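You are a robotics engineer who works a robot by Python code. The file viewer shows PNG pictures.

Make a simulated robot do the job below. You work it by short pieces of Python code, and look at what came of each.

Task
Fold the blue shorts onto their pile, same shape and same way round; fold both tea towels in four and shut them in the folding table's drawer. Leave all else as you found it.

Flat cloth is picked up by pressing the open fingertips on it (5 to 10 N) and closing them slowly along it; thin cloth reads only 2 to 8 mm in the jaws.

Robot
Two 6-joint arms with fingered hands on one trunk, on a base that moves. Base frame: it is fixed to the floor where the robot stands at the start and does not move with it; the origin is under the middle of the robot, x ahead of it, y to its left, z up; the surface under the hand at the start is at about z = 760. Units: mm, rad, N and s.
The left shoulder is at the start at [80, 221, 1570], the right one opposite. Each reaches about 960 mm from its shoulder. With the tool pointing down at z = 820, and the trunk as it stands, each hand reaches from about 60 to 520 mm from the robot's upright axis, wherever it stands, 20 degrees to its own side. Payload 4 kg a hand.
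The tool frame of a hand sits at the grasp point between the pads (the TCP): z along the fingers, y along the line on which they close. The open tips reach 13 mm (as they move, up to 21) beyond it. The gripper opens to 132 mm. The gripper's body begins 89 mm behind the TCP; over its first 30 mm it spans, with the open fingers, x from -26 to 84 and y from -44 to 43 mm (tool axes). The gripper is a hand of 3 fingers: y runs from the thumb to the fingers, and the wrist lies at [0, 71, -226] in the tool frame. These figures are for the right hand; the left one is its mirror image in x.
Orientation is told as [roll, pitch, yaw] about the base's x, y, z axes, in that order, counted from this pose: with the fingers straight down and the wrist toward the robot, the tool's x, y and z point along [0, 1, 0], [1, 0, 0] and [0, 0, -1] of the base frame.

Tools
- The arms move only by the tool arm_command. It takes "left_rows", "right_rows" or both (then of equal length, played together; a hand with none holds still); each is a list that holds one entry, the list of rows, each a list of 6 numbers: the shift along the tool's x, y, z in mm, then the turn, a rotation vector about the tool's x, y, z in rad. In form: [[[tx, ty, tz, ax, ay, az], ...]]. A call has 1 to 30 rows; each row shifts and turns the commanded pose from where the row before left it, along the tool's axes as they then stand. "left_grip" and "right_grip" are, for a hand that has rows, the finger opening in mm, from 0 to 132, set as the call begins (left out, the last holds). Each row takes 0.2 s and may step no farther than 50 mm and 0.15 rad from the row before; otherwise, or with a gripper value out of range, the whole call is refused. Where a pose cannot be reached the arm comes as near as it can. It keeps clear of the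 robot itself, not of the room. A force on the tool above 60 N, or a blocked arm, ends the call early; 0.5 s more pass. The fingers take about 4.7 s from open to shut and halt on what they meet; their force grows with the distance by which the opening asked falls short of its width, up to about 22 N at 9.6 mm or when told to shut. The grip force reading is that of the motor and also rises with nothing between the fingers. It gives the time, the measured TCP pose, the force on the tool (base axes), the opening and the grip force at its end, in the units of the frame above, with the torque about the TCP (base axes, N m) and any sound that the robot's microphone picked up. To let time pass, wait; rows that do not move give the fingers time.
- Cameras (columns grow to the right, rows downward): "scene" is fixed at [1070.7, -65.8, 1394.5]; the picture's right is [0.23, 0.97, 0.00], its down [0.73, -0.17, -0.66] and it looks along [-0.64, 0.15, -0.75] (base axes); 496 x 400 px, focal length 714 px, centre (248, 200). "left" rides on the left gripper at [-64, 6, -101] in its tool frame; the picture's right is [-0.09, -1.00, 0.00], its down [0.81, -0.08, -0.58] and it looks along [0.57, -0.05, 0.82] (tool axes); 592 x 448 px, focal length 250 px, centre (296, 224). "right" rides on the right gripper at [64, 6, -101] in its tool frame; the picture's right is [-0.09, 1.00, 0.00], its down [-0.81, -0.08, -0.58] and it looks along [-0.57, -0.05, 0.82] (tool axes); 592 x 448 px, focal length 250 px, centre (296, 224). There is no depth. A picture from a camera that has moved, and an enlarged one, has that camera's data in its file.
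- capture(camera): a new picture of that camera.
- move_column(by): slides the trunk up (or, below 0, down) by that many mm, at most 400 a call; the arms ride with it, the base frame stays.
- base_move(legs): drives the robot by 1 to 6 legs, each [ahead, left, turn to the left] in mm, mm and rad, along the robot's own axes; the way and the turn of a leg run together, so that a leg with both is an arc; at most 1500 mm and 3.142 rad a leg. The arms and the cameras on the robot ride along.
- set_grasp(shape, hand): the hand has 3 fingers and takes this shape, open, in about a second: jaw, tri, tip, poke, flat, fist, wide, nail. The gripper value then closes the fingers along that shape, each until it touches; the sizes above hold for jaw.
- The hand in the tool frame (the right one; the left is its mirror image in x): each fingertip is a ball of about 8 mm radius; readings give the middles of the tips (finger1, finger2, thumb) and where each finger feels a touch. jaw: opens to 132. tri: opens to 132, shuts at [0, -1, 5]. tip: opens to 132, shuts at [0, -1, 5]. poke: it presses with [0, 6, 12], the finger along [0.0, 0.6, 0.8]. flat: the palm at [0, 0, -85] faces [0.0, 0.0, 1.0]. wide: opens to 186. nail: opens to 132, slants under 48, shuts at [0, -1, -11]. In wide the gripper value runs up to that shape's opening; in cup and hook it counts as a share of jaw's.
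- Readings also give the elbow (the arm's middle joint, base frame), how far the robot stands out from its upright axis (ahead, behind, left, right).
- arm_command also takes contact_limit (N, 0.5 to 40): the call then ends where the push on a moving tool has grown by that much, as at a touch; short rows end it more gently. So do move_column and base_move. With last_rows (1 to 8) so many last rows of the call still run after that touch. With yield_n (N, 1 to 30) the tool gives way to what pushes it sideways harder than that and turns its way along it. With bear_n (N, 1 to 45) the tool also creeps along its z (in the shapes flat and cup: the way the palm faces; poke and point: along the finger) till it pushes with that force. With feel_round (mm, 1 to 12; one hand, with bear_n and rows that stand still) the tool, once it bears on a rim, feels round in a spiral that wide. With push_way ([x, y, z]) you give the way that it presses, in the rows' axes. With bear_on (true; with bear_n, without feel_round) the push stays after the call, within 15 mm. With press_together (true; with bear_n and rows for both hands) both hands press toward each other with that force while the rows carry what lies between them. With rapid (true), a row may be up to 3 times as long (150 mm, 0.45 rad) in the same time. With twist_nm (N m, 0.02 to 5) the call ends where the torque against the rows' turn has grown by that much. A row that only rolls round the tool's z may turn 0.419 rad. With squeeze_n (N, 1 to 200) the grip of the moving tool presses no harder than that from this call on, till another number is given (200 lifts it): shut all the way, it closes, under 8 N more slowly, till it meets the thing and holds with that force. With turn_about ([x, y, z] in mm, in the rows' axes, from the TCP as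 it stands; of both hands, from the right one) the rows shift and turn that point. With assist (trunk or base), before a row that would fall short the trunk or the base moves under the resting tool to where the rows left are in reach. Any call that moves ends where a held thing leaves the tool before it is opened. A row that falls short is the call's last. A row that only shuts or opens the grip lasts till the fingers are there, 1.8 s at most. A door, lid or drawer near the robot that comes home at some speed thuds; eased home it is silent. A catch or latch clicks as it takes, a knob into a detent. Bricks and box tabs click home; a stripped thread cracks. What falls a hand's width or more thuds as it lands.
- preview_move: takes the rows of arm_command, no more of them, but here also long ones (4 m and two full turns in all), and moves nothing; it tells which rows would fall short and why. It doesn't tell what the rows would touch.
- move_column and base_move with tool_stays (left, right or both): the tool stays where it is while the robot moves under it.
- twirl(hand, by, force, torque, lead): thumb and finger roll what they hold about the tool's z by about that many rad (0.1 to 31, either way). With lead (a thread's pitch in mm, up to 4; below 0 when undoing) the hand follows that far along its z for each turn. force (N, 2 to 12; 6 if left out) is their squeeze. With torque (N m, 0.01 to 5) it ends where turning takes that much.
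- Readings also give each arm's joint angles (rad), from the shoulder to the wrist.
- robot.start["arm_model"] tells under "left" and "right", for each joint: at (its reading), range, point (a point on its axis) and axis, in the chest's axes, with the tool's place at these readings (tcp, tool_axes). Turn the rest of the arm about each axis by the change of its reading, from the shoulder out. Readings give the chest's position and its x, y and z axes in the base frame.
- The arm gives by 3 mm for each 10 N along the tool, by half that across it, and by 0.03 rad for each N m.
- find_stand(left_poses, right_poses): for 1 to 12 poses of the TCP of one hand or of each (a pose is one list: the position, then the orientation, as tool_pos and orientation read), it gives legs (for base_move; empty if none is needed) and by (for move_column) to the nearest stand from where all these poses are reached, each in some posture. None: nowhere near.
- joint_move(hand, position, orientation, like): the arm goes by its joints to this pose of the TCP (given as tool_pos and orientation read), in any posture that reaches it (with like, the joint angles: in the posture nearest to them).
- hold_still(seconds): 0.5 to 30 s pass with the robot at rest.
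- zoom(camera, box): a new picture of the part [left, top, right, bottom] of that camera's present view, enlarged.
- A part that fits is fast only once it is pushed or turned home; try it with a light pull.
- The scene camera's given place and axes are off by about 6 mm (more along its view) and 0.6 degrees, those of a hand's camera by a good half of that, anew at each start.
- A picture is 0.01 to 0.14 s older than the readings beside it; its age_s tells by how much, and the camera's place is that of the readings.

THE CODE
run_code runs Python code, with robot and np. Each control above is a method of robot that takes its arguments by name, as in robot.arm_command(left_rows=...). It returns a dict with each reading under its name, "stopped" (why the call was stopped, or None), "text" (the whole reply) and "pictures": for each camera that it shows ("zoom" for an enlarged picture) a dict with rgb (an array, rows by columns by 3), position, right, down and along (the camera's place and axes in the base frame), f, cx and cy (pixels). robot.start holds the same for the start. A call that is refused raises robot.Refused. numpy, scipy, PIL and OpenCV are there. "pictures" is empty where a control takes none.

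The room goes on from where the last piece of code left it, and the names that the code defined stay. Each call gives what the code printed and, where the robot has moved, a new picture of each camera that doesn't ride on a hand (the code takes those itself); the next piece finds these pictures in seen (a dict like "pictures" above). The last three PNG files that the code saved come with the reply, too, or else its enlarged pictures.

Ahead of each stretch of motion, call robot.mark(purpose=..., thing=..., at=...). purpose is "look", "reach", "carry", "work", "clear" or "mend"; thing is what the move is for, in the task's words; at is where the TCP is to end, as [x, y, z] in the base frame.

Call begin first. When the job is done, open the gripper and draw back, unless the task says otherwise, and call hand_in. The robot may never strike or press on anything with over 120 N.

Request:
begin()

```text
The code runs in /workdir/runs/start0.
clock: 0.0
left_tool_pos: [624.9, 158.4, 985.3]
left_orientation: [0.0, 0.002, 0.0]
left_contact_force: [0.0, 0.0, 0.0]
left_wrist_torque: [0.0, 0.0, 0.0]
left_opening: 131.9
left_gripper_force: 0.2
left_shape: jaw
left_fingertips: [[-11.8, 73.5, 4.4], [12.0, 74.3, 5.1], [0.0, -74.8, 4.1]]
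left_joint angles: [-0.101, 0.787, 0.0, 0.541, 0.072, -2.021, 0.11]
left_elbow: [371.0, 191.0, 1332.0]
right_tool_pos: [458.9, -247.9, 859.4]
right_orientation: [0.0, 0.0, 0.0]
right_contact_force: [0.0, 0.0, 0.0]
right_wrist_torque: [0.0, 0.0, 0.0]
right_opening: 131.9
right_gripper_force: 0.1
right_shape: jaw
right_fingertips: [[12.0, 74.3, 5.1], [-11.8, 74.4, 5.1], [-0.4, -75.0, 3.8]]
right_joint angles: [0.059, 0.244, 0.0, 1.054, -0.042, -1.993, -0.063]
right_elbow: [208.0, -228.0, 1215.0]
trunk travel left (down, up): [-822.0, 18.0]
robot x, y, heading: [1.5, 0.7, -0.001]
stands out: [750.0, 290.0, 300.0, 300.0]
chest position: [4.9, -0.4, 1569.5]
chest axes: [[1.0, 0.0, -0.0031], [0.0, 1.0, 0.0002], [0.0031, -0.0002, 1.0]]
at 0 s; pictures: scene
```

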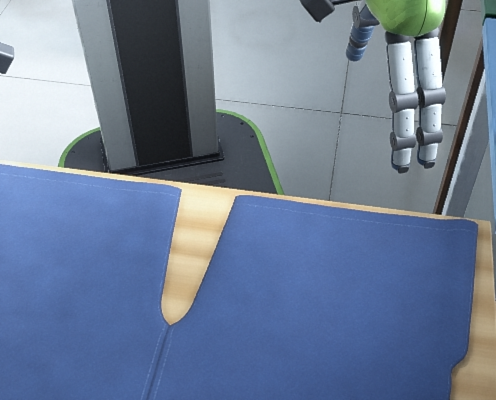

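```python
import numpy as np, json
from PIL import Image
print(robot.start.keys())
print(robot.start['arm_model'])
def save(p,name,scale=1):
    im=Image.fromarray(np.asarray(p['rgb']).astype('uint8'))
    if scale!=1: im=im.resize((int(im.width*scale),int(im.height*scale)),Image.LANCZOS)
    im.save(name)
P={}
for c in ['scene','left','right']:
    r=robot.capture(camera=c)
    p=r['pictures'][c]; P[c]=p
    print(c,{k:v for k,v in p.items() if k!='rgb'})
    save(p,c+'.png',2)
```

```text
dict_keys(['stopped', 'text', 'clock', 'left_tool_pos', 'left_orientation', 'left_contact_force', 'left_wrist_torque', 'left_opening', 'left_gripper_force', 'left_shape', 'left_fingertips', 'left_joint angles', 'left_elbow', 'right_tool_pos', 'right_orientation', 'right_contact_force', 'right_wrist_torque', 'right_opening', 'right_gripper_force', 'right_shape', 'right_fingertips', 'right_joint angles', 'right_elbow', 'trunk travel left (down, up)', 'robot x, y, heading', 'stands out', 'chest position', 'chest axes', 'pictures', 'arm_model'])
{'left': {'at': [-0.10123, 0.78767, 0.0, 0.54088, 0.07208, -2.02179, 0.10926], 'range': [[-1.8675, 1.8675], [-1.15192, 2.16421], [0.0, 0.0], [0.03491, 2.56563], [-2.86234, 2.86234], [-2.00713, 2.00713], [-3.00197, 3.00197]], 'point': [[74.8, 221.2, 103.9], [75.1, 221.2, 0.3], [154.7, 213.1, -78.8], [366.9, 191.6, -236.4], [463.7, 181.7, -299.2], [688.5, 158.9, -354.4], [643.7, 158.9, -408.2]], 'axis': [[-0.0031, 0.0002, 1.0], [-0.1011, -0.9949, -0.0001], [0.0, 0.0, 0.0], [-0.1011, -0.9949, -0.0001], [-0.9665, 0.0982, 0.237], [-0.0839, -0.994, 0.0699], [0.6395, 0.0001, 0.7688]], 'slides': [False, False, False, False, False, False, False], 'tcp': [618.8, 158.8, -580.3], 'tool_axes': [[0.0001, 1.0, -0.0002], [1.0, -0.0001, 0.0043], [0.0043, -0.0002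, -1.0]]}, 'right': {'at': [0.05986, 0.24487, 0.0, 1.05435, -0.04276, -1.99317, -0.06336], 'range': [[-1.8675, 1.8675], [-1.15192, 2.16421], [0.0, 0.0], [0.03491, 2.56563], [-2.86234, 2.86234], [-2.00713, 2.00713], [-3.00197, 3.00197]], 'point': [[74.8, -220.4, 104.0], [75.1, -220.4, 0.4], [102.7, -222.1, -108.6], [203.7, -228.2, -353.8], [299.0, -233.9, -419.4], [522.9, -247.3, -481.1], [478.2, -247.4, -535.0]], 'axis': [[0.0031, -0.0002, -1.0], [-0.0599, -0.9982, 0.0001], [0.0, 0.0, 0.0], [-0.0599, -0.9982, 0.0001], [0.9625, -0.0577, -0.2652], [-0.0485, -0.998, 0.0412], [-0.6382, -0.0008, -0.7699]], 'slides': [False, False, False, False, False, False, False], 'tcp': [453.5, -247.5, -707.1], 'tool_axes': [[-0.0003, 1.0, -0.0007], [1.0, 0.0003, 0.006], [0.006, -0.0007, -1.0]]}}
scene {'position': array([1070.7,  -65.8, 1394.5]), 'right': array([0.2288, 0.9735, 0.    ]), 'down': array([ 0.7331, -0.1723, -0.6579]), 'along': array([-0.6405,  0.1506, -0.7531]), 'f': 713.6, 'cx': 248.0, 'cy': 200.0, 'age_s': 0.042}
left {'position': array([ 629.3,   94.2, 1087.9]), 'right': array([-0.9958, -0.0914,  0.    ]), 'down': array([-0.0746,  0.8138,  0.5763]), 'along': array([-0.0527,  0.5739, -0.8172]), 'f': 250.0, 'cx': 296.0, 'cy': 224.0, 'age_s': 0.017}
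right {'position': array([ 463.8, -184.3,  961.5]), 'right': array([ 0.9956, -0.0937,  0.0013]), 'down': array([-0.0774, -0.815 ,  0.5741]), 'along': array([-0.0528, -0.5718, -0.8187]), 'f': 250.0, 'cx': 296.0, 'cy': 224.0, 'age_s': 0.025}
at 0 s; pictures: scene.png, left.png, right.png
```

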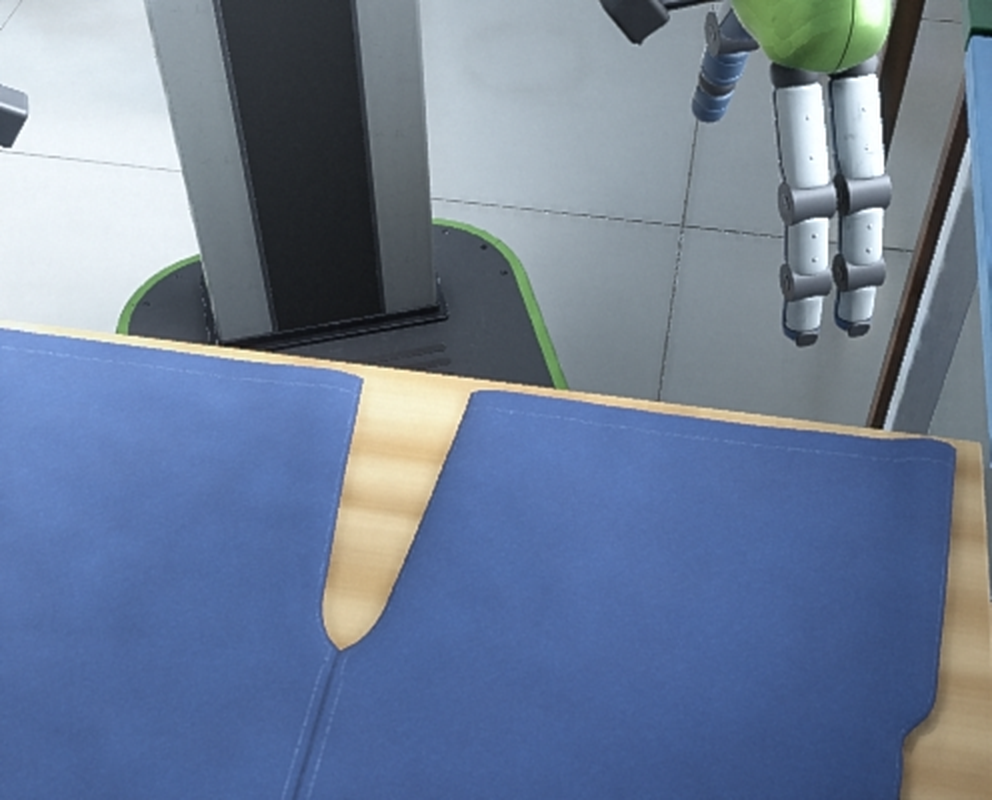

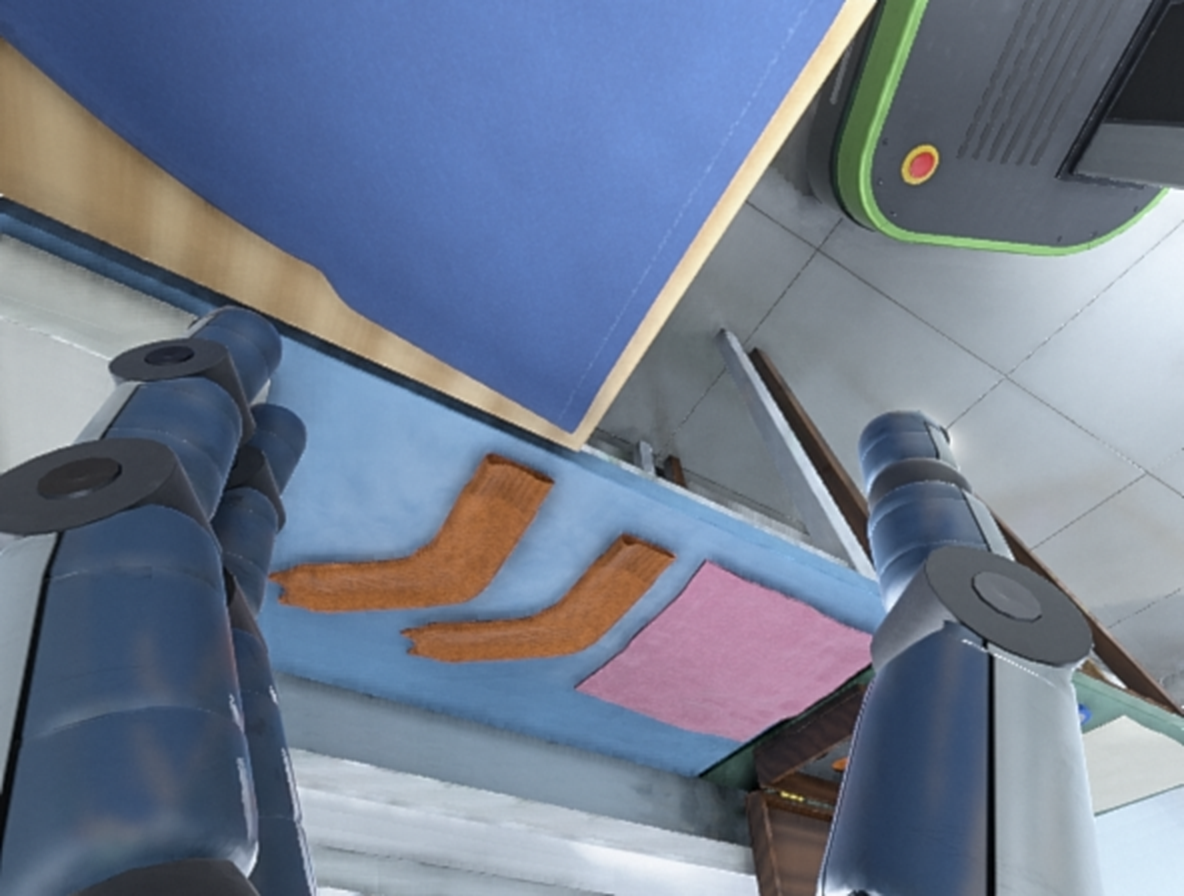

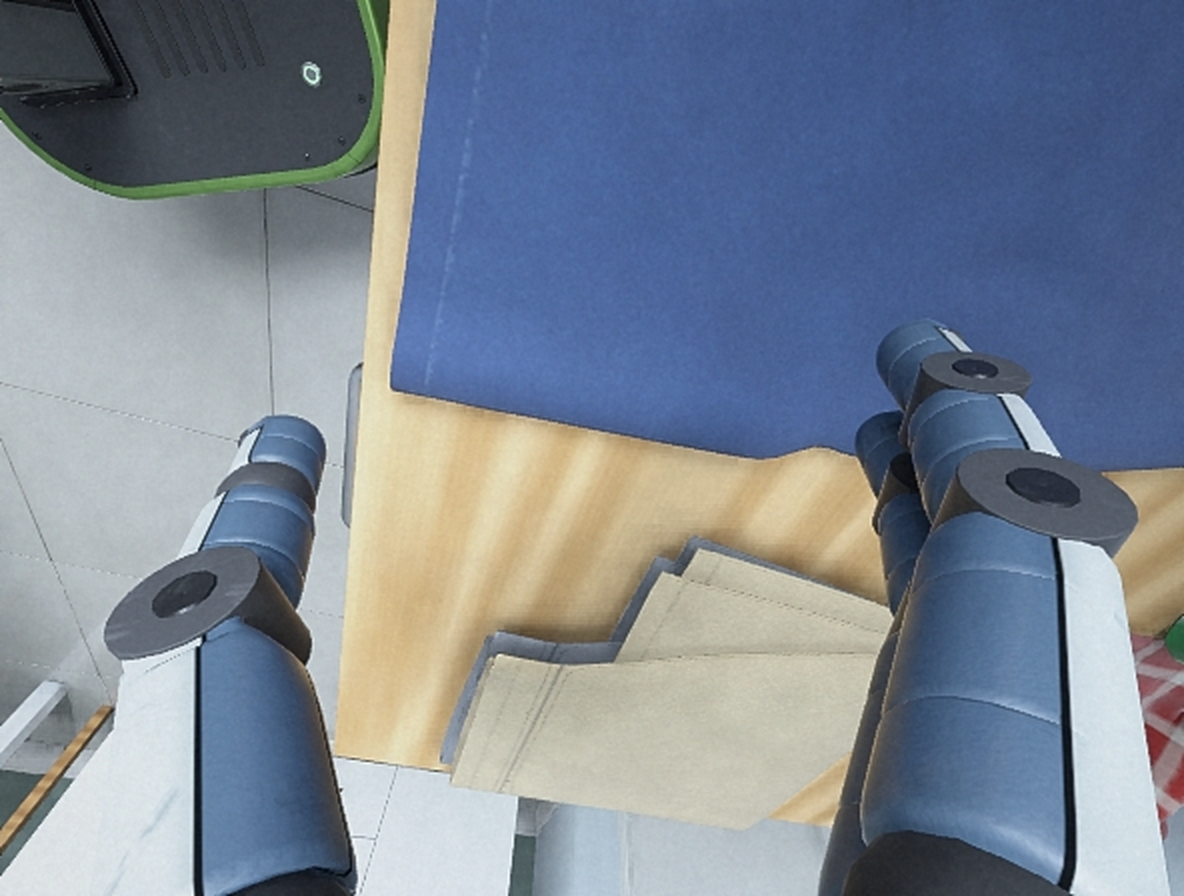

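```python
import cv2
from scipy.spatial.transform import Rotation as Rot
def ray(p,u,v):
    d=np.array(p['along'])+np.array(p['right'])*(u-p['cx'])/p['f']+np.array(p['down'])*(v-p['cy'])/p['f']
    return d/np.linalg.norm(d)
def hit(p,u,v,z=760):
    d=ray(p,u,v); o=np.array(p['position']); t=(z-o[2])/d[2]
    return o+t*d
def proj(p,X):
    X=np.asarray(X,float)-np.array(p['position'])
    zz=X@np.array(p['along'])
    return np.stack([p['cx']+p['f']*(X@np.array(p['right']))/zz,p['cy']+p['f']*(X@np.array(p['down']))/zz],-1),zz
def ortho(p,xr,yr,z=760,s=1.0,grid=100,name=None):
    # picture: up = +x, left = +y
    H=int((xr[1]-xr[0])*s); W=int((yr[1]-yr[0])*s)
    xs=xr[1]-(np.arange(H)+.5)/s; ys=yr[1]-(np.arange(W)+.5)/s
    X=np.stack(list(np.meshgrid(xs,ys,indexing='ij'))+[np.full((H,W),z)],-1)
    uv,zz=proj(p,X); uv[zz<=1]=-100
    im=cv2.remap(np.asarray(p['rgb']).astype('uint8'),(uv[...,0]-.5).astype('float32'),(uv[...,1]-.5).astype('float32'),cv2.INTER_CUBIC)
    if grid: im=drawgrid(im,xr,yr,s,grid)
    if name: Image.fromarray(im).save(name)
    return im
def drawgrid(im,xr,yr,s,grid):
    im=np.ascontiguousarray(im); o=im.copy(); H,W=im.shape[:2]
    for x in np.arange(np.ceil(xr[0]/grid)*grid,xr[1]+1,grid):
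        r=int(round((xr[1]-x)*s)); cv2.line(o,(0,r),(W,r),(255,255,0),1)
    for y in np.arange(np.ceil(yr[0]/grid)*grid,yr[1]+1,grid):
        c=int(round((yr[1]-y)*s)); cv2.line(o,(c,0),(c,H),(255,255,0),1)
    im=cv2.addWeighted(im,.65,o,.35,0)
    for x in np.arange(np.ceil(xr[0]/grid)*grid,xr[1]+1,grid):
        r=int(round((xr[1]-x)*s)); cv2.putText(im,str(int(x)),(2,r-2),0,.42,(255,60,60),1,cv2.LINE_AA)
    for y in np.arange(np.ceil(yr[0]/grid)*grid,yr[1]+1,grid):
        c=int(round((yr[1]-y)*s)); cv2.putText(im,str(int(y)),(c+2,12),0,.42,(255,60,60),1,cv2.LINE_AA)
    return im
ortho(P['scene'],(200,1100),(-600,600),name='a.png',s=0.9)
ortho(P['left'],(200,1100),(-100,1300),name='b.png',s=0.9)
ortho(P['right'],(200,1200),(-1200,0),name='c.png',s=0.9)
```

```text
at 0 s; pictures: a.png, b.png, c.png
```

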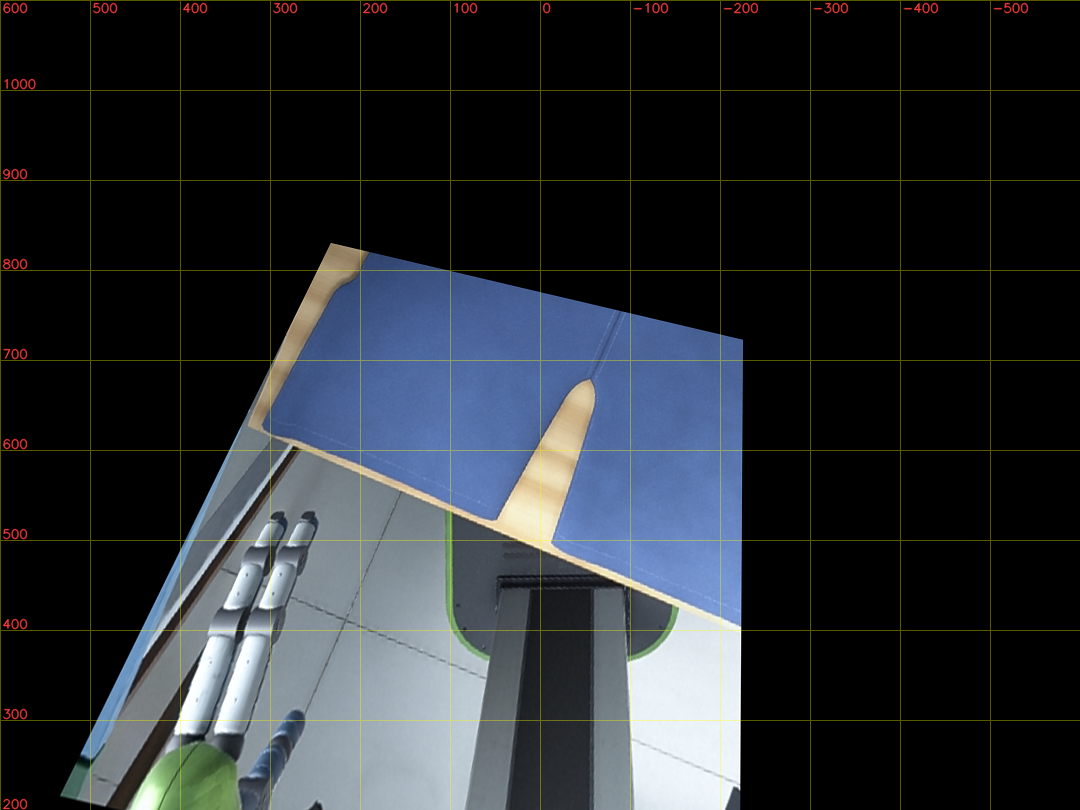

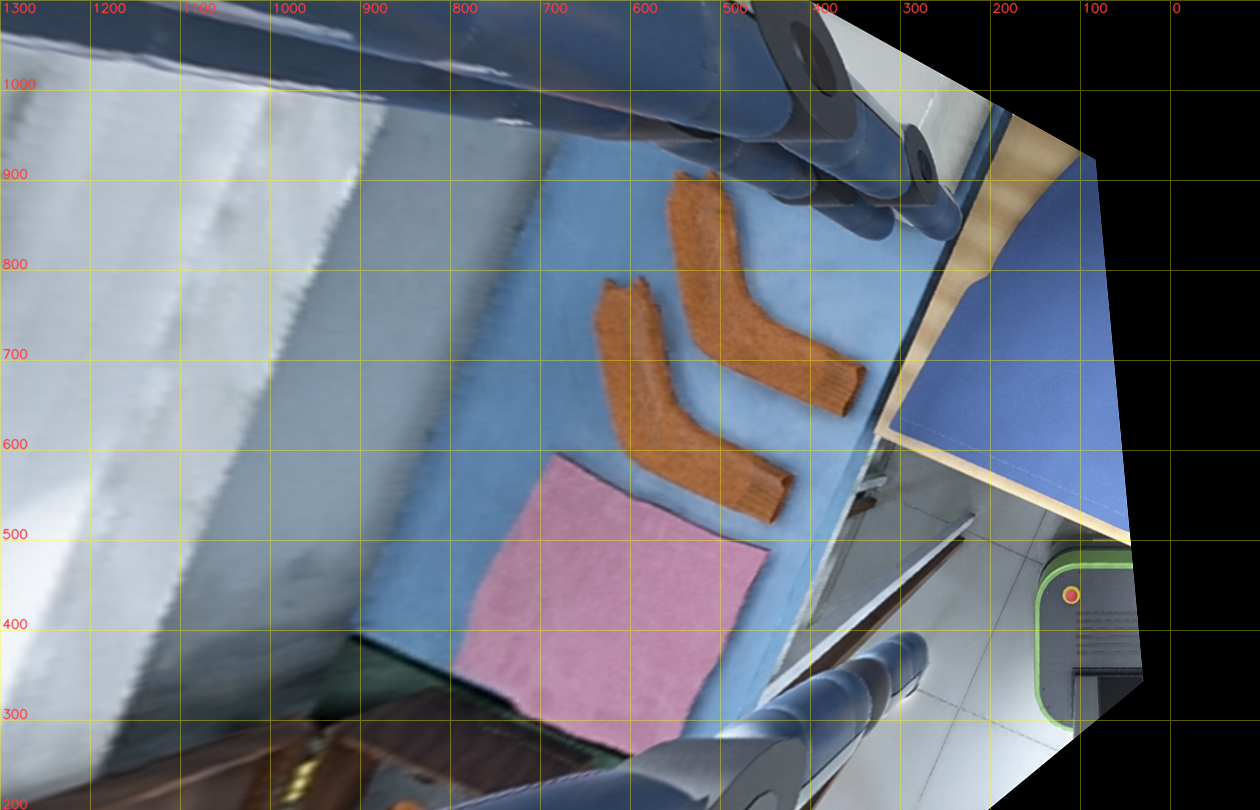

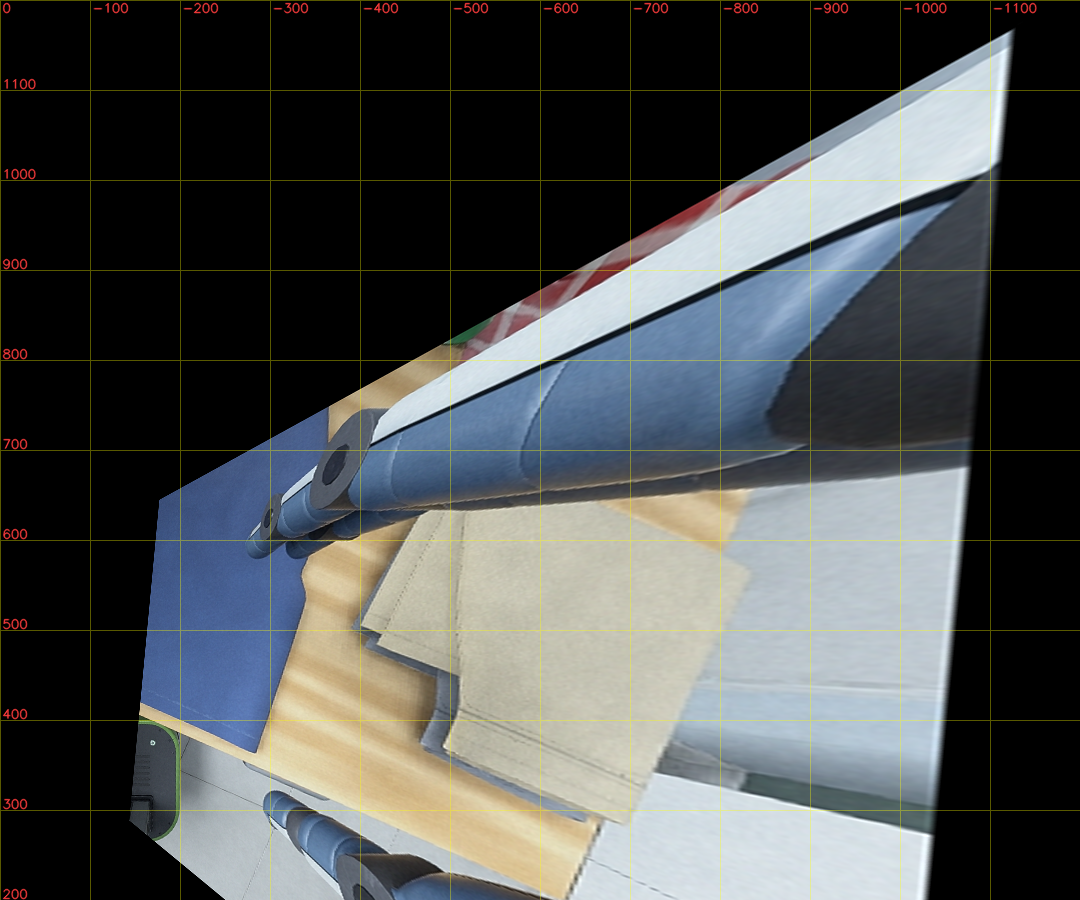

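```python
from scipy.optimize import least_squares
R0=np.array([[0,1,0],[1,0,0],[0,0,-1.]]).T
def RM(o): return Rot.from_euler('xyz',o).as_matrix()@R0
def RO(R): return Rot.from_matrix(R@R0.T).as_euler('xyz')
AM=robot.start['arm_model']
S=dict(robot.start)
def upd(r):
    for k,v in r.items():
        if k!='pictures': S[k]=v
    return r
def fk_chest(h,q):
    m=AM[h]; R=np.eye(3); t=np.zeros(3); pts=[]
    for i in range(7):
        a=np.array(m['axis'][i]); p=np.array(m['point'][i])
        pts.append(R@p+t)
        if np.linalg.norm(a)<.5: continue
        Ri=Rot.from_rotvec(a/np.linalg.norm(a)*(q[i]-m['at'][i])).as_matrix()
        t=R@(p-Ri@p)+t; R=R@Ri
    return R@np.array(m['tcp'])+t, R@np.array(m['tool_axes']).T, pts
def chest():
    return np.array(S['chest position']), np.array(S['chest axes']).T
def fk(h,q,ch=None):
    c,C=ch or chest(); p,R,pts=fk_chest(h,q)
    return c+C@p, C@R, [c+C@x for x in pts]
IDX=[0,1,3,4,5,6]
def ik(h,p,R,q0=None,ch=None):
    q0=np.array(S[h+'_joint angles'] if q0 is None else q0,float)
    rg=np.array(AM[h]['range'])[IDX]
    def f(x):
        q=np.zeros(7); q[IDX]=x
        pp,RR,_=fk(h,q,ch)
        return np.r_[pp-p,300*Rot.from_matrix(RR@R.T).as_rotvec()]
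    s=least_squares(f,np.clip(q0[IDX],rg[:,0]+1e-3,rg[:,1]-1e-3),bounds=(rg[:,0],rg[:,1]),max_nfev=60)
    q=np.zeros(7); q[IDX]=s.x
    return q,np.linalg.norm(s.fun)
for h in ['left','right']:
    p,R,pts=fk(h,S[h+'_joint angles']); print(p,RO(R),np.round(pts))
for c in ['right']:
    r=robot.zoom(camera='right',box=[200,250,460,430]); save(r['pictures']['zoom'],'a.png')
    r=robot.zoom(camera='right',box=[500,280,592,448]); save(r['pictures']['zoom'],'b.png')
    r=robot.zoom(camera='left',box=[350,300,592,448]); save(r['pictures']['zoom'],'c.png')
print(r['pictures']['zoom']['rgb'].shape)
```

```text
[621.74727499 158.74318783 986.92262328] [ 0.00054153 -0.00144609  0.00073267] [[  80.  221. 1673.]
 [  80.  221. 1570.]
 [ 159.  213. 1490.]
 [ 371.  191. 1332.]
 [ 467.  181. 1269.]
 [ 692.  159. 1213.]
 [ 647.  159. 1159.]]
[ 455.53965538 -247.24704457  860.51458776] [ 6.49231778e-05 -1.89567966e-03  6.86082669e-04] [[  80. -221. 1673.]
 [  80. -221. 1570.]
 [ 107. -222. 1461.]
 [ 207. -228. 1215.]
 [ 302. -234. 1149.]
 [ 526. -247. 1086.]
 [ 481. -247. 1033.]]
(448, 592, 3)
at 0 s; pictures: a.png, b.png, c.png
```

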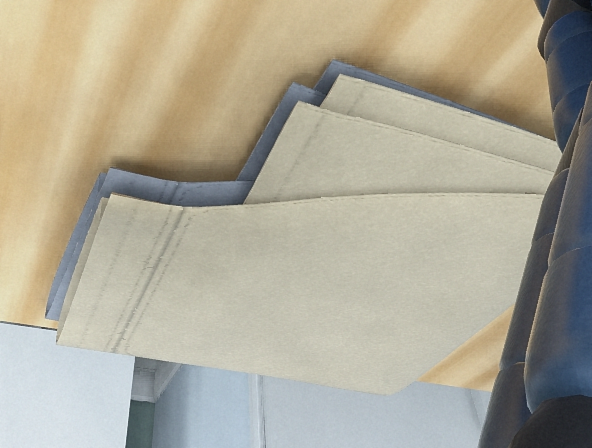

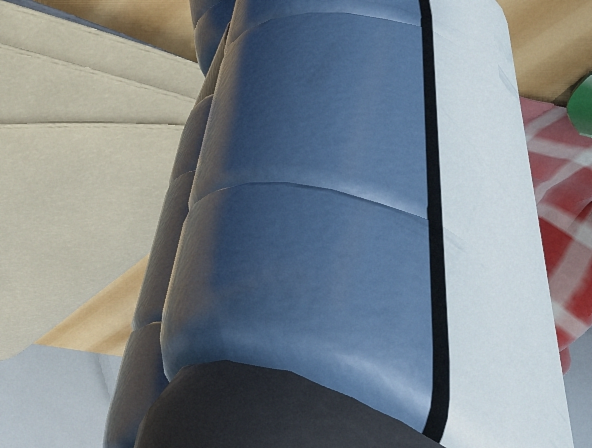

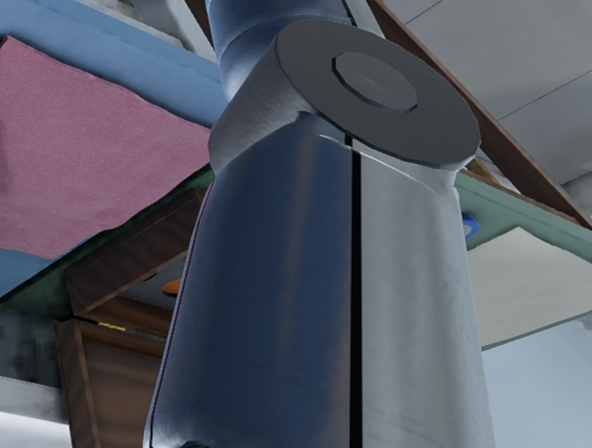

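```python
from scipy.spatial.transform import Slerp
def pose(h): return np.array(S[h+'_tool_pos'],float), RM(S[h+'_orientation'])
def rows_from(p0,R0_,poses):
    rows=[]; p=np.array(p0,float); R=R0_
    for q,Q in poses:
        rows.append([float(x) for x in np.r_[R.T@(np.asarray(q)-p),Rot.from_matrix(R.T@Q).as_rotvec()]]); p=np.asarray(q,float);R=Q
    return rows
def interp(p0,Ra,wps,n=None,step=40,astep=0.12,ease=True,smooth=True):
    # wps: list of (pos,R); returns poses along a smooth curve
    from scipy.interpolate import PchipInterpolator
    ps=np.array([p0]+[w[0] for w in wps],float); Rs=[Ra]+[w[1] for w in wps]
    d=[max(np.linalg.norm(ps[i+1]-ps[i])/step,Rot.from_matrix(Rs[i].T@Rs[i+1]).magnitude()/astep,1e-3) for i in range(len(ps)-1)]
    t=np.r_[0,np.cumsum(d)]
    if n is None: n=max(1,int(np.ceil(t[-1]*(1.12 if ease else 1)))+(1 if ease else 0))
    if ease and n>3:
        w=np.ones(n); w[0]=w[-1]=.45
        if n>6: w[1]=w[-2]=.85
        s=np.cumsum(w)/w.sum()*t[-1]
    else: s=np.arange(1,n+1)/n*t[-1]
    s=np.clip(s,0,t[-1])
    if smooth and len(ps)>2: Pp=PchipInterpolator(t,ps)(s)
    else: Pp=np.stack([np.interp(s,t,ps[:,k]) for k in range(3)],1)
    Rr=Slerp(t,Rot.from_matrix(np.array(Rs)))(s).as_matrix()
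    return list(zip(Pp,Rr))
def brief(r):
    out=[f"t={r.get('clock')} stopped={r.get('stopped')}"]
    for h in ['left','right']:
        if h+'_tool_pos' in r:
            out.append(f"{h}: p={r[h+'_tool_pos']} o={r[h+'_orientation']} F={r[h+'_contact_force']} open={r[h+'_opening']} gf={r[h+'_gripper_force']} q={r[h+'_joint angles']}")
    known={'stopped','text','pictures','clock','chest axes','stands out'}
    for k,v in r.items():
        if k in known: continue
        if any(k==h+'_'+x for h in['left','right'] for x in['tool_pos','orientation','contact_force','opening','gripper_force','joint angles','shape','fingertips','elbow','wrist_torque']): continue
        out.append(f"  {k}: {v}")
    print('\n'.join(out))
def checkik(h,poses,ch=None,q=None,verbose=True):
    q=np.array(S[h+'_joint angles']) if q is None else q; worst=0; qs=[]
    for p,R in poses:
        q,e=ik(h,p,R,q,ch); worst=max(worst,e); qs.append(q)
    qs=np.array(qs)
    if verbose: print(h,'worst',round(worst,1),'qmin',np.round(qs.min(0),2),'qmax',np.round(qs.max(0),2))
    return worst,qs
def camof(h,p,R):
    sx=1 if h=='right' else -1
    return dict(position=p+R@np.array([64*sx,6,-101]),right=R@np.array([-.09,sx*1.0,0]) ,down=R@np.array([-.81*sx,-.08,-.58]),along=R@np.array([-.57*sx,-.05,.82]),f=250,cx=296,cy=224)
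TO=np.array([625,325.]); TU=np.array([.914,-.407]); TV=np.array([.407,.914])
cor=[np.r_[TO+a*TU+b*TV,760] for a,b in[(0,0),(0,-1045),(750,-1045),(750,0),(375,-520)]]
for p,o in [((620,-250,1250),(0.25,-0.45,-0.42)),((650,-300,1250),(0.3,-0.3,-0.42)),((650,-300,1250),(0.45,-0.4,-0.42))]:
    R=RM(o); q,e=ik('right',np.array(p),R); print(np.round(q,2),round(e,1)); print(np.round(proj(camof('right',np.array(p),R),cor)[0]).tolist())
```

```text
[ 0.11  0.3   0.    1.86  0.35 -2.01  0.39] 121.5
[[-120.0, -307.0], [153.0, 374.0], [383.0, 282.0], [398.0, -123.0], [266.0, 144.0]]
[ 0.23  0.53  0.    1.49  0.46 -2.01  0.31] 142.4
[[-35.0, -238.0], [160.0, 363.0], [406.0, 295.0], [430.0, -143.0], [278.0, 140.0]]
[ 0.28  0.45  0.    1.62  0.56 -2.01  0.22] 115.7
[[-9.0, -145.0], [120.0, 425.0], [391.0, 329.0], [383.0, -41.0], [261.0, 174.0]]
at 0 s; pictures: none, as the robot has not moved
```

```python
# finger mask for right camera (open jaw), from the first picture
mask=np.zeros((448,592),np.uint8)
cv2.fillPoly(mask,[np.array([[120,205],[165,205],[160,330],[180,448],[0,448],[0,420],[50,310],[100,255]]),np.array([[435,158],[480,158],[570,250],[592,448],[405,448],[425,210]])],1)
def vis(h,p,R,X):
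    uv,zz=proj(camof(h,p,R),X)
    ok=(zz>0)&(uv[:,0]>5)&(uv[:,0]<587)&(uv[:,1]>5)&(uv[:,1]<443)
    u=np.clip(uv[:,0].astype(int),0,591); v=np.clip(uv[:,1].astype(int),0,447)
    if h=='left': u=591-u
    return ok&(mask[v,u]==0)
G=np.array([np.r_[TO+a*TU+b*TV,760] for a in np.linspace(0,800,9) for b in np.linspace(-200,-1100,10)])
res=[]
rng=np.random.default_rng(0)
q0=np.array(S['right_joint angles']); rg=np.array(AM['right']['range'])
for i in range(30000):
    q=q0+rng.uniform(-1,1,7)*np.array([.6,.9,0,1.0,1.0,1.3,1.3])
    if (q<rg[:,0]+0).any() or (q>rg[:,1]).any(): continue
    p,R,_=fk('right',q)
    if p[2]<1000 or p[2]>1300 or p[0]>800: continue
    v=vis('right',p,R,G).mean()
    res.append((v-0.03*np.linalg.norm(q-q0),v,q,p,RO(R)))
res.sort(key=lambda x:-x[0])
for r in res[:10]: print(round(r[1],2),np.round(r[2],2),np.round(r[3]),np.round(r[4],2))
```

```text
0.97 [-0.51  0.42  0.    1.66  0.16 -1.98  0.92] [ 606.   35. 1155.] [ 0.21 -0.63 -0.47]
0.93 [-0.48  0.63  0.    1.38  0.09 -1.74  1.14] [ 708.   35. 1194.] [ 0.38 -0.7  -0.88]
0.93 [-0.45  0.85  0.    0.84  0.15 -1.57  1.13] [ 748.   48. 1134.] [ 0.21 -0.6  -0.8 ]
0.92 [-0.35  0.27  0.    1.91  0.16 -1.76  1.09] [ 635.  -66. 1197.] [ 0.6  -0.69 -1.06]
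0.84 [-0.42  0.34  0.    1.7   0.08 -1.54  1.1 ] [ 678.  -22. 1174.] [ 0.68 -0.75 -1.12]
0.82 [-0.52  0.53  0.    1.18 -0.04 -1.93  0.35] [ 623.   46. 1047.] [-0.12 -0.51  0.23]
0.83 [-0.41  0.33  0.    1.48  0.09 -1.8   0.93] [ 608.  -46. 1044.] [ 0.07 -0.63 -0.54]
0.83 [ 0.26  1.05  0.    0.85  0.62 -1.99  0.85] [ 796. -334. 1271.] [ 0.37 -0.21 -1.04]
0.83 [-0.07  0.53  0.    1.74  0.23 -1.82  1.11] [ 730. -205. 1271.] [ 0.64 -0.64 -1.34]
0.83 [-0.24  0.14  0.    1.92  0.1  -1.68  1.01] [ 618. -145. 1140.] [ 0.53 -0.76 -1.09]
at 0 s; pictures: none, as the robot has not moved
```

```python
res=[]
for i in range(40000):
    q=q0+rng.uniform(-1,1,7)*np.array([.5,.9,0,1.0,1.0,1.0,1.8])
    if (q<rg[:,0]+0.05*(rg[:,0]!=0)).any() or (q>rg[:,1]).any(): continue
    p,R,_=fk('right',q)
    if p[2]<1000 or p[2]>1330 or p[0]>800 or p[1]>-120: continue
    v=vis('right',p,R,G).mean()
    res.append((v-0.05*np.linalg.norm(q-q0),v,q,p,RO(R)))
res.sort(key=lambda x:-x[0])
for r in res[:10]: print(round(r[1],2),np.round(r[2],2),np.round(r[3]),np.round(r[4],2))
```

```text
0.89 [-0.08  0.75  0.    1.4   0.24 -1.72  1.26] [ 794. -195. 1275.] [ 0.57 -0.54 -1.43]
0.9 [-0.01  0.42  0.    2.01  0.33 -1.9   1.53] [ 647. -232. 1278.] [ 0.6  -0.4  -1.65]
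0.87 [-0.27  0.48  0.    1.84  0.05 -1.92  1.08] [ 687. -122. 1272.] [ 0.53 -0.78 -1.14]
0.86 [-0.08  0.82  0.    1.23  0.28 -1.86  1.12] [ 785. -185. 1242.] [ 0.33 -0.53 -1.13]
0.84 [-0.26 -0.15  0.    1.97  0.07 -1.73  0.33] [ 498. -123. 1031.] [ 0.13 -0.76 -0.15]
0.83 [-0.12  0.73  0.    1.08  0.27 -1.8   0.86] [ 759. -142. 1131.] [ 0.22 -0.5  -0.8 ]
0.87 [ 0.37  0.83  0.    1.36  0.56 -1.69  1.69] [ 754. -441. 1306.] [ 0.46 -0.11 -2.04]
0.87 [ 0.35  0.38  0.    1.97  0.48 -1.76  1.65] [ 625. -399. 1252.] [ 0.59 -0.2  -2.03]
0.86 [ 0.03  0.52  0.    1.85  0.02 -1.62  1.6 ] [ 710. -324. 1319.] [ 0.86 -0.45 -2.12]
0.82 [-0.16 -0.26  0.    2.03  0.19 -1.57  0.48] [ 479. -156. 1023.] [ 0.35 -0.75 -0.53]
at 0 s; pictures: none, as the robot has not moved
```

```python
def move(L=None,Rr=None,lg=None,rg=None,quiet=False,**kw):
    # L, Rr: lists of poses
    a={}
    if L is not None and Rr is not None:
        n=max(len(L),len(Rr)); L=list(L)+[L[-1]]*(n-len(L)); Rr=list(Rr)+[Rr[-1]]*(n-len(Rr))
    if L is not None: a['left_rows']=[rows_from(*pose('left'),L)]
    if Rr is not None: a['right_rows']=[rows_from(*pose('right'),Rr)]
    if lg is not None: a['left_grip']=lg
    if rg is not None: a['right_grip']=rg
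    r=upd(robot.arm_command(**a,**kw))
    if not quiet: brief(r)
    return r
def cap(c,name=None,scale=2):
    p=robot.capture(camera=c)['pictures'][c]
    if name: save(p,name,scale)
    return p
tgt=np.array([650,-235,1275.]); Rt=RM((0.6,-0.42,-1.55))
W=interp(*pose('right'),[(tgt,Rt)])
print(len(W)); checkik('right',W)
pv=robot.preview_move(right_rows=[rows_from(*pose('right'),W)]); print(pv['text'])
```

```text
16
right worst 35.5 qmin [ 0.01  0.14  0.    1.09 -0.01 -2.01 -0.03] qmax [ 0.1   0.42  0.    2.    0.47 -1.93  1.43]
right hand would fall short: row 2, 3, 4, 5, 6, 7, 8, 9 (row 2: joint 5 at its end (1 is at the shoulder); short by 28.0 mm and 0.087 rad; another posture of the arm reaches the last pose; with assist the robot looks for a place from which the rows are in reach)
right fingertips at the last pose, as now bent (base frame): [[663.0, -301.0, 1309.0], [643.0, -307.0, 1296.0], [649.0, -167.0, 1242.0]]
at 0 s; pictures: scene
```

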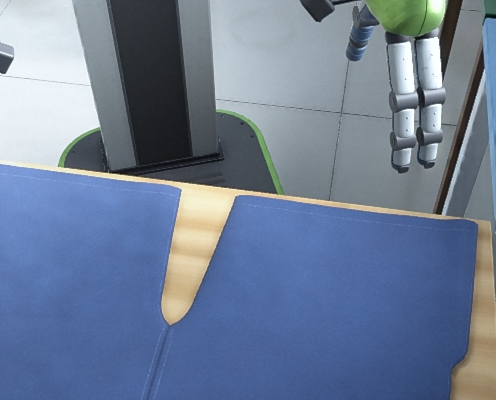

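```python
def easing(n):
    w=np.ones(n)
    if n>3: w[0]=w[-1]=.45
    if n>6: w[1]=w[-2]=.85
    return np.cumsum(w)/w.sum()
def jpath(h,p,R,like=None,n=None,step=44,astep=.13):
    q0=np.array(S[h+'_joint angles']); q1,e=ik(h,np.array(p,float),R,q0 if like is None else like)
    assert e<3,(e,q1)
    pa,Ra=pose(h); pm,Rm,_=fk(h,q0); dp=pa-pm; dR=Rot.from_matrix(Ra@Rm.T).as_rotvec()
    for nn in ([n] if n else range(2,31)):
        out=[]
        for s in easing(nn):
            pp,RR,_=fk(h,q0+(q1-q0)*s); out.append((pp+dp*(1-s),Rot.from_rotvec(dR*(1-s)).as_matrix()@RR))
        out[-1]=(np.array(p,float),R)
        rw=np.array(rows_from(pa,Ra,out))
        if np.linalg.norm(rw[:,:3],axis=1).max()<step and np.linalg.norm(rw[:,3:],axis=1).max()<astep: break
    return out
W=jpath('right',tgt,Rt); print(len(W)); print(np.round([w[0] for w in W]).tolist())
robot.mark(purpose='look',thing='pile and tea towels on the folding table',at=tgt.tolist())
r=move(Rr=W)
P['r1']=cap('right','a.png')
ortho(P['r1'],(100,1400),(-1200,400),name='b.png',s=0.8);
```

```text
16
[[473.0, -249.0, 869.0], [499.0, -252.0, 888.0], [528.0, -254.0, 912.0], [553.0, -256.0, 939.0], [576.0, -258.0, 967.0], [596.0, -259.0, 996.0], [613.0, -260.0, 1026.0], [627.0, -259.0, 1057.0], [638.0, -258.0, 1088.0], [647.0, -257.0, 1119.0], [653.0, -254.0, 1150.0], [656.0, -251.0, 1180.0], [657.0, -247.0, 1210.0], [655.0, -242.0, 1239.0], [652.0, -238.0, 1263.0], [650.0, -235.0, 1275.0]]
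t=4.4 stopped=None
left: p=[625.3, 158.5, 984.8] o=[0.0, 0.004, 0.0] F=[0.1, 0.1, 0.1] open=131.9 gf=0.0 q=[-0.101, 0.792, 0.0, 0.531, 0.072, -2.018, 0.108]
right: p=[648.7, -234.2, 1276.2] o=[0.6, -0.419, -1.552] F=[1.1, -1.7, -0.6] open=131.9 gf=0.1 q=[0.01, 0.414, 0.0, 2.021, 0.375, -1.941, 1.44]
  right joints allow a turn about the tool's z of: [1.571, 0.0]
  trunk travel left (down, up): [-822.0, 18.0]
  robot x, y, heading: [1.5, 0.7, -0.001]
  chest position: [5.2, -0.3, 1569.5]
at 4 s; pictures: scene, a.png, b.png
```

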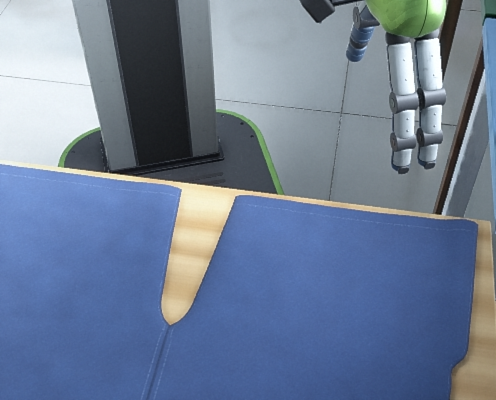

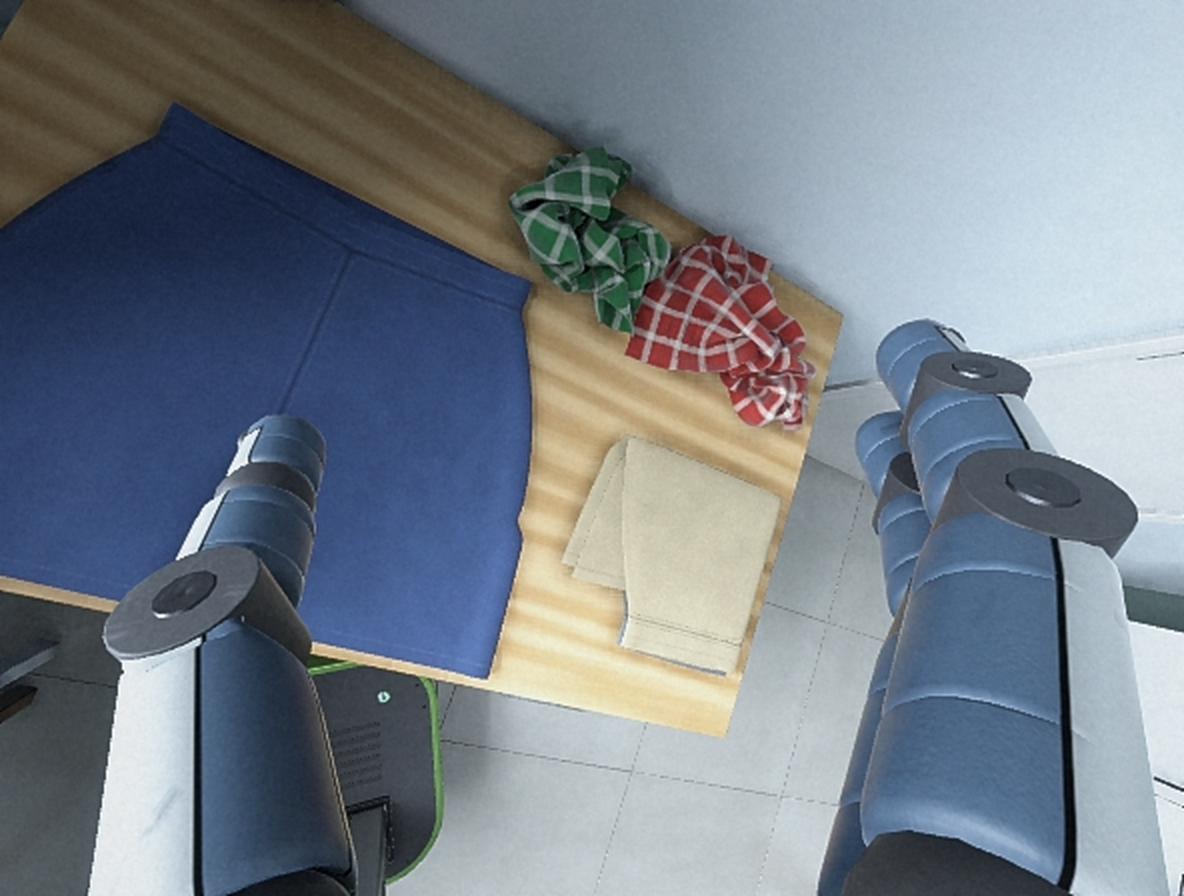

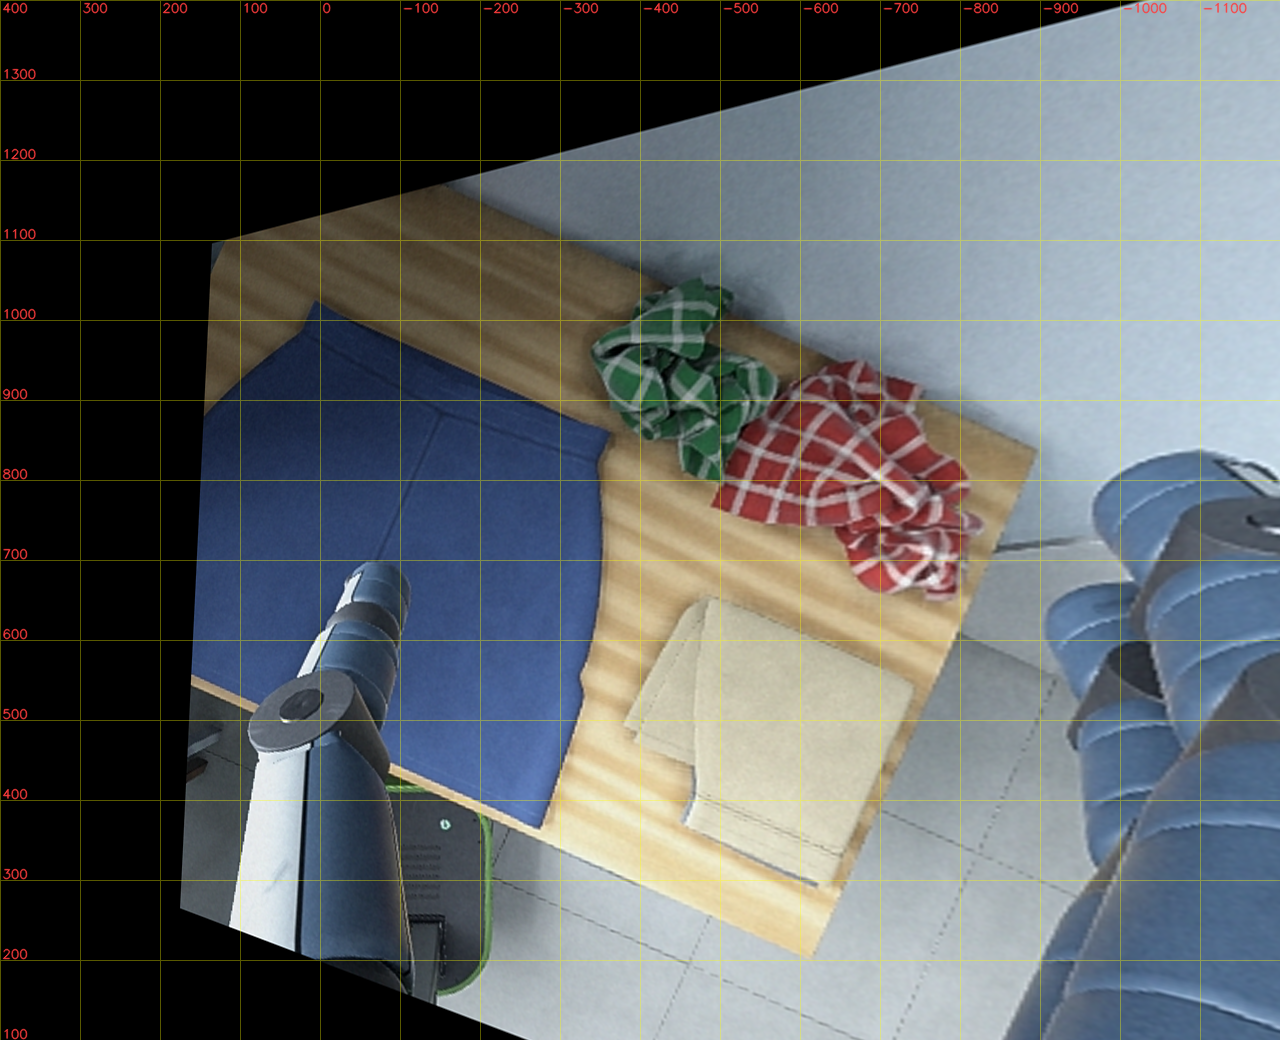

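```python
PSI=np.radians(-24.0)
def Rz(a): return Rot.from_euler('z',a).as_matrix()
TM=Rz(PSI)
def T2B(p): return TM@np.asarray(p,float)
def B2T(p): return TM.T@np.asarray(p,float)
def toT(p):
    q=dict(p)
    for k in['position','right','down','along']: q[k]=TM.T@np.array(p[k])
    return q
def hires(c,k=3,box=None):
    # mosaic of k x k zooms -> one picture dict
    base=robot.capture(camera=c)['pictures'][c]; H,W=base['rgb'].shape[:2]
    tiles=[]
    b=box or [0,0,W,H]
    for i in range(k):
        for j in range(k):
            bb=[b[0]+(b[2]-b[0])*j/k,b[1]+(b[3]-b[1])*i/k,b[0]+(b[2]-b[0])*(j+1)/k,b[1]+(b[3]-b[1])*(i+1)/k]
            bb=[max(0,int(bb[0])-2),max(0,int(bb[1])-2),min(W,int(bb[2])+3),min(H,int(bb[3])+3)]
            tiles.append(robot.zoom(camera=c,box=bb)['pictures']['zoom'])
    s=k if box is None else k*W/(b[2]-b[0])
    s=min(s,5)
    out=dict(base); Wn=int((b[2]-b[0])*s); Hn=int((b[3]-b[1])*s)
    out['f']=base['f']*s; out['cx']=(base['cx']-b[0])*s; out['cy']=(base['cy']-b[1])*s
    uu,vv=np.meshgrid(np.arange(Wn)+.5,np.arange(Hn)+.5)
    D=np.array(base['along'])+np.array(base['right'])*((uu-out['cx'])/out['f'])[...,None]+np.array(base['down'])*((vv-out['cy'])/out['f'])[...,None]
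    X=np.array(base['position'])+1000*D
    img=np.zeros((Hn,Wn,3),np.uint8)
    for t in tiles:
        uv,zz=proj(t,X); h,w=t['rgb'].shape[:2]
        ok=(uv[...,0]>=0)&(uv[...,0]<=w)&(uv[...,1]>=0)&(uv[...,1]<=h)
        im=cv2.remap(np.asarray(t['rgb']).astype('uint8'),(uv[...,0]-.5).astype('float32'),(uv[...,1]-.5).astype('float32'),cv2.INTER_LINEAR,borderMode=cv2.BORDER_REPLICATE)
        img[ok]=im[ok]
    out['rgb']=img
    return out
z=robot.zoom(camera='right',box=[240,60,440,220])['pictures']['zoom']; print({k:v for k,v in z.items() if k!='rgb'}, z['rgb'].shape)
P['r1h']=hires('right',4)
ortho(toT(P['r1h']),(400,1200),(-550,600),name='a.png',s=1.2,grid=50);
ortho(toT(P['r1h']),(420,860),(-520,-80),name='b.png',s=2.5,grid=50,z=785);
ortho(toT(P['r1h']),(820,1200),(-500,120),name='c.png',s=2.2,grid=50,z=775);
```

```text
{'position': array([ 643. , -191.8, 1389.2]), 'right': array([-0.0612, -0.9325,  0.3559]), 'down': array([-0.9981,  0.0583, -0.0187]), 'along': array([-0.0033, -0.3564, -0.9344]), 'f': 700.0, 'cx': 172.8, 'cy': 459.2, 'age_s': 0.02} (448, 592, 3)
at 4 s; pictures: a.png, b.png, c.png
```

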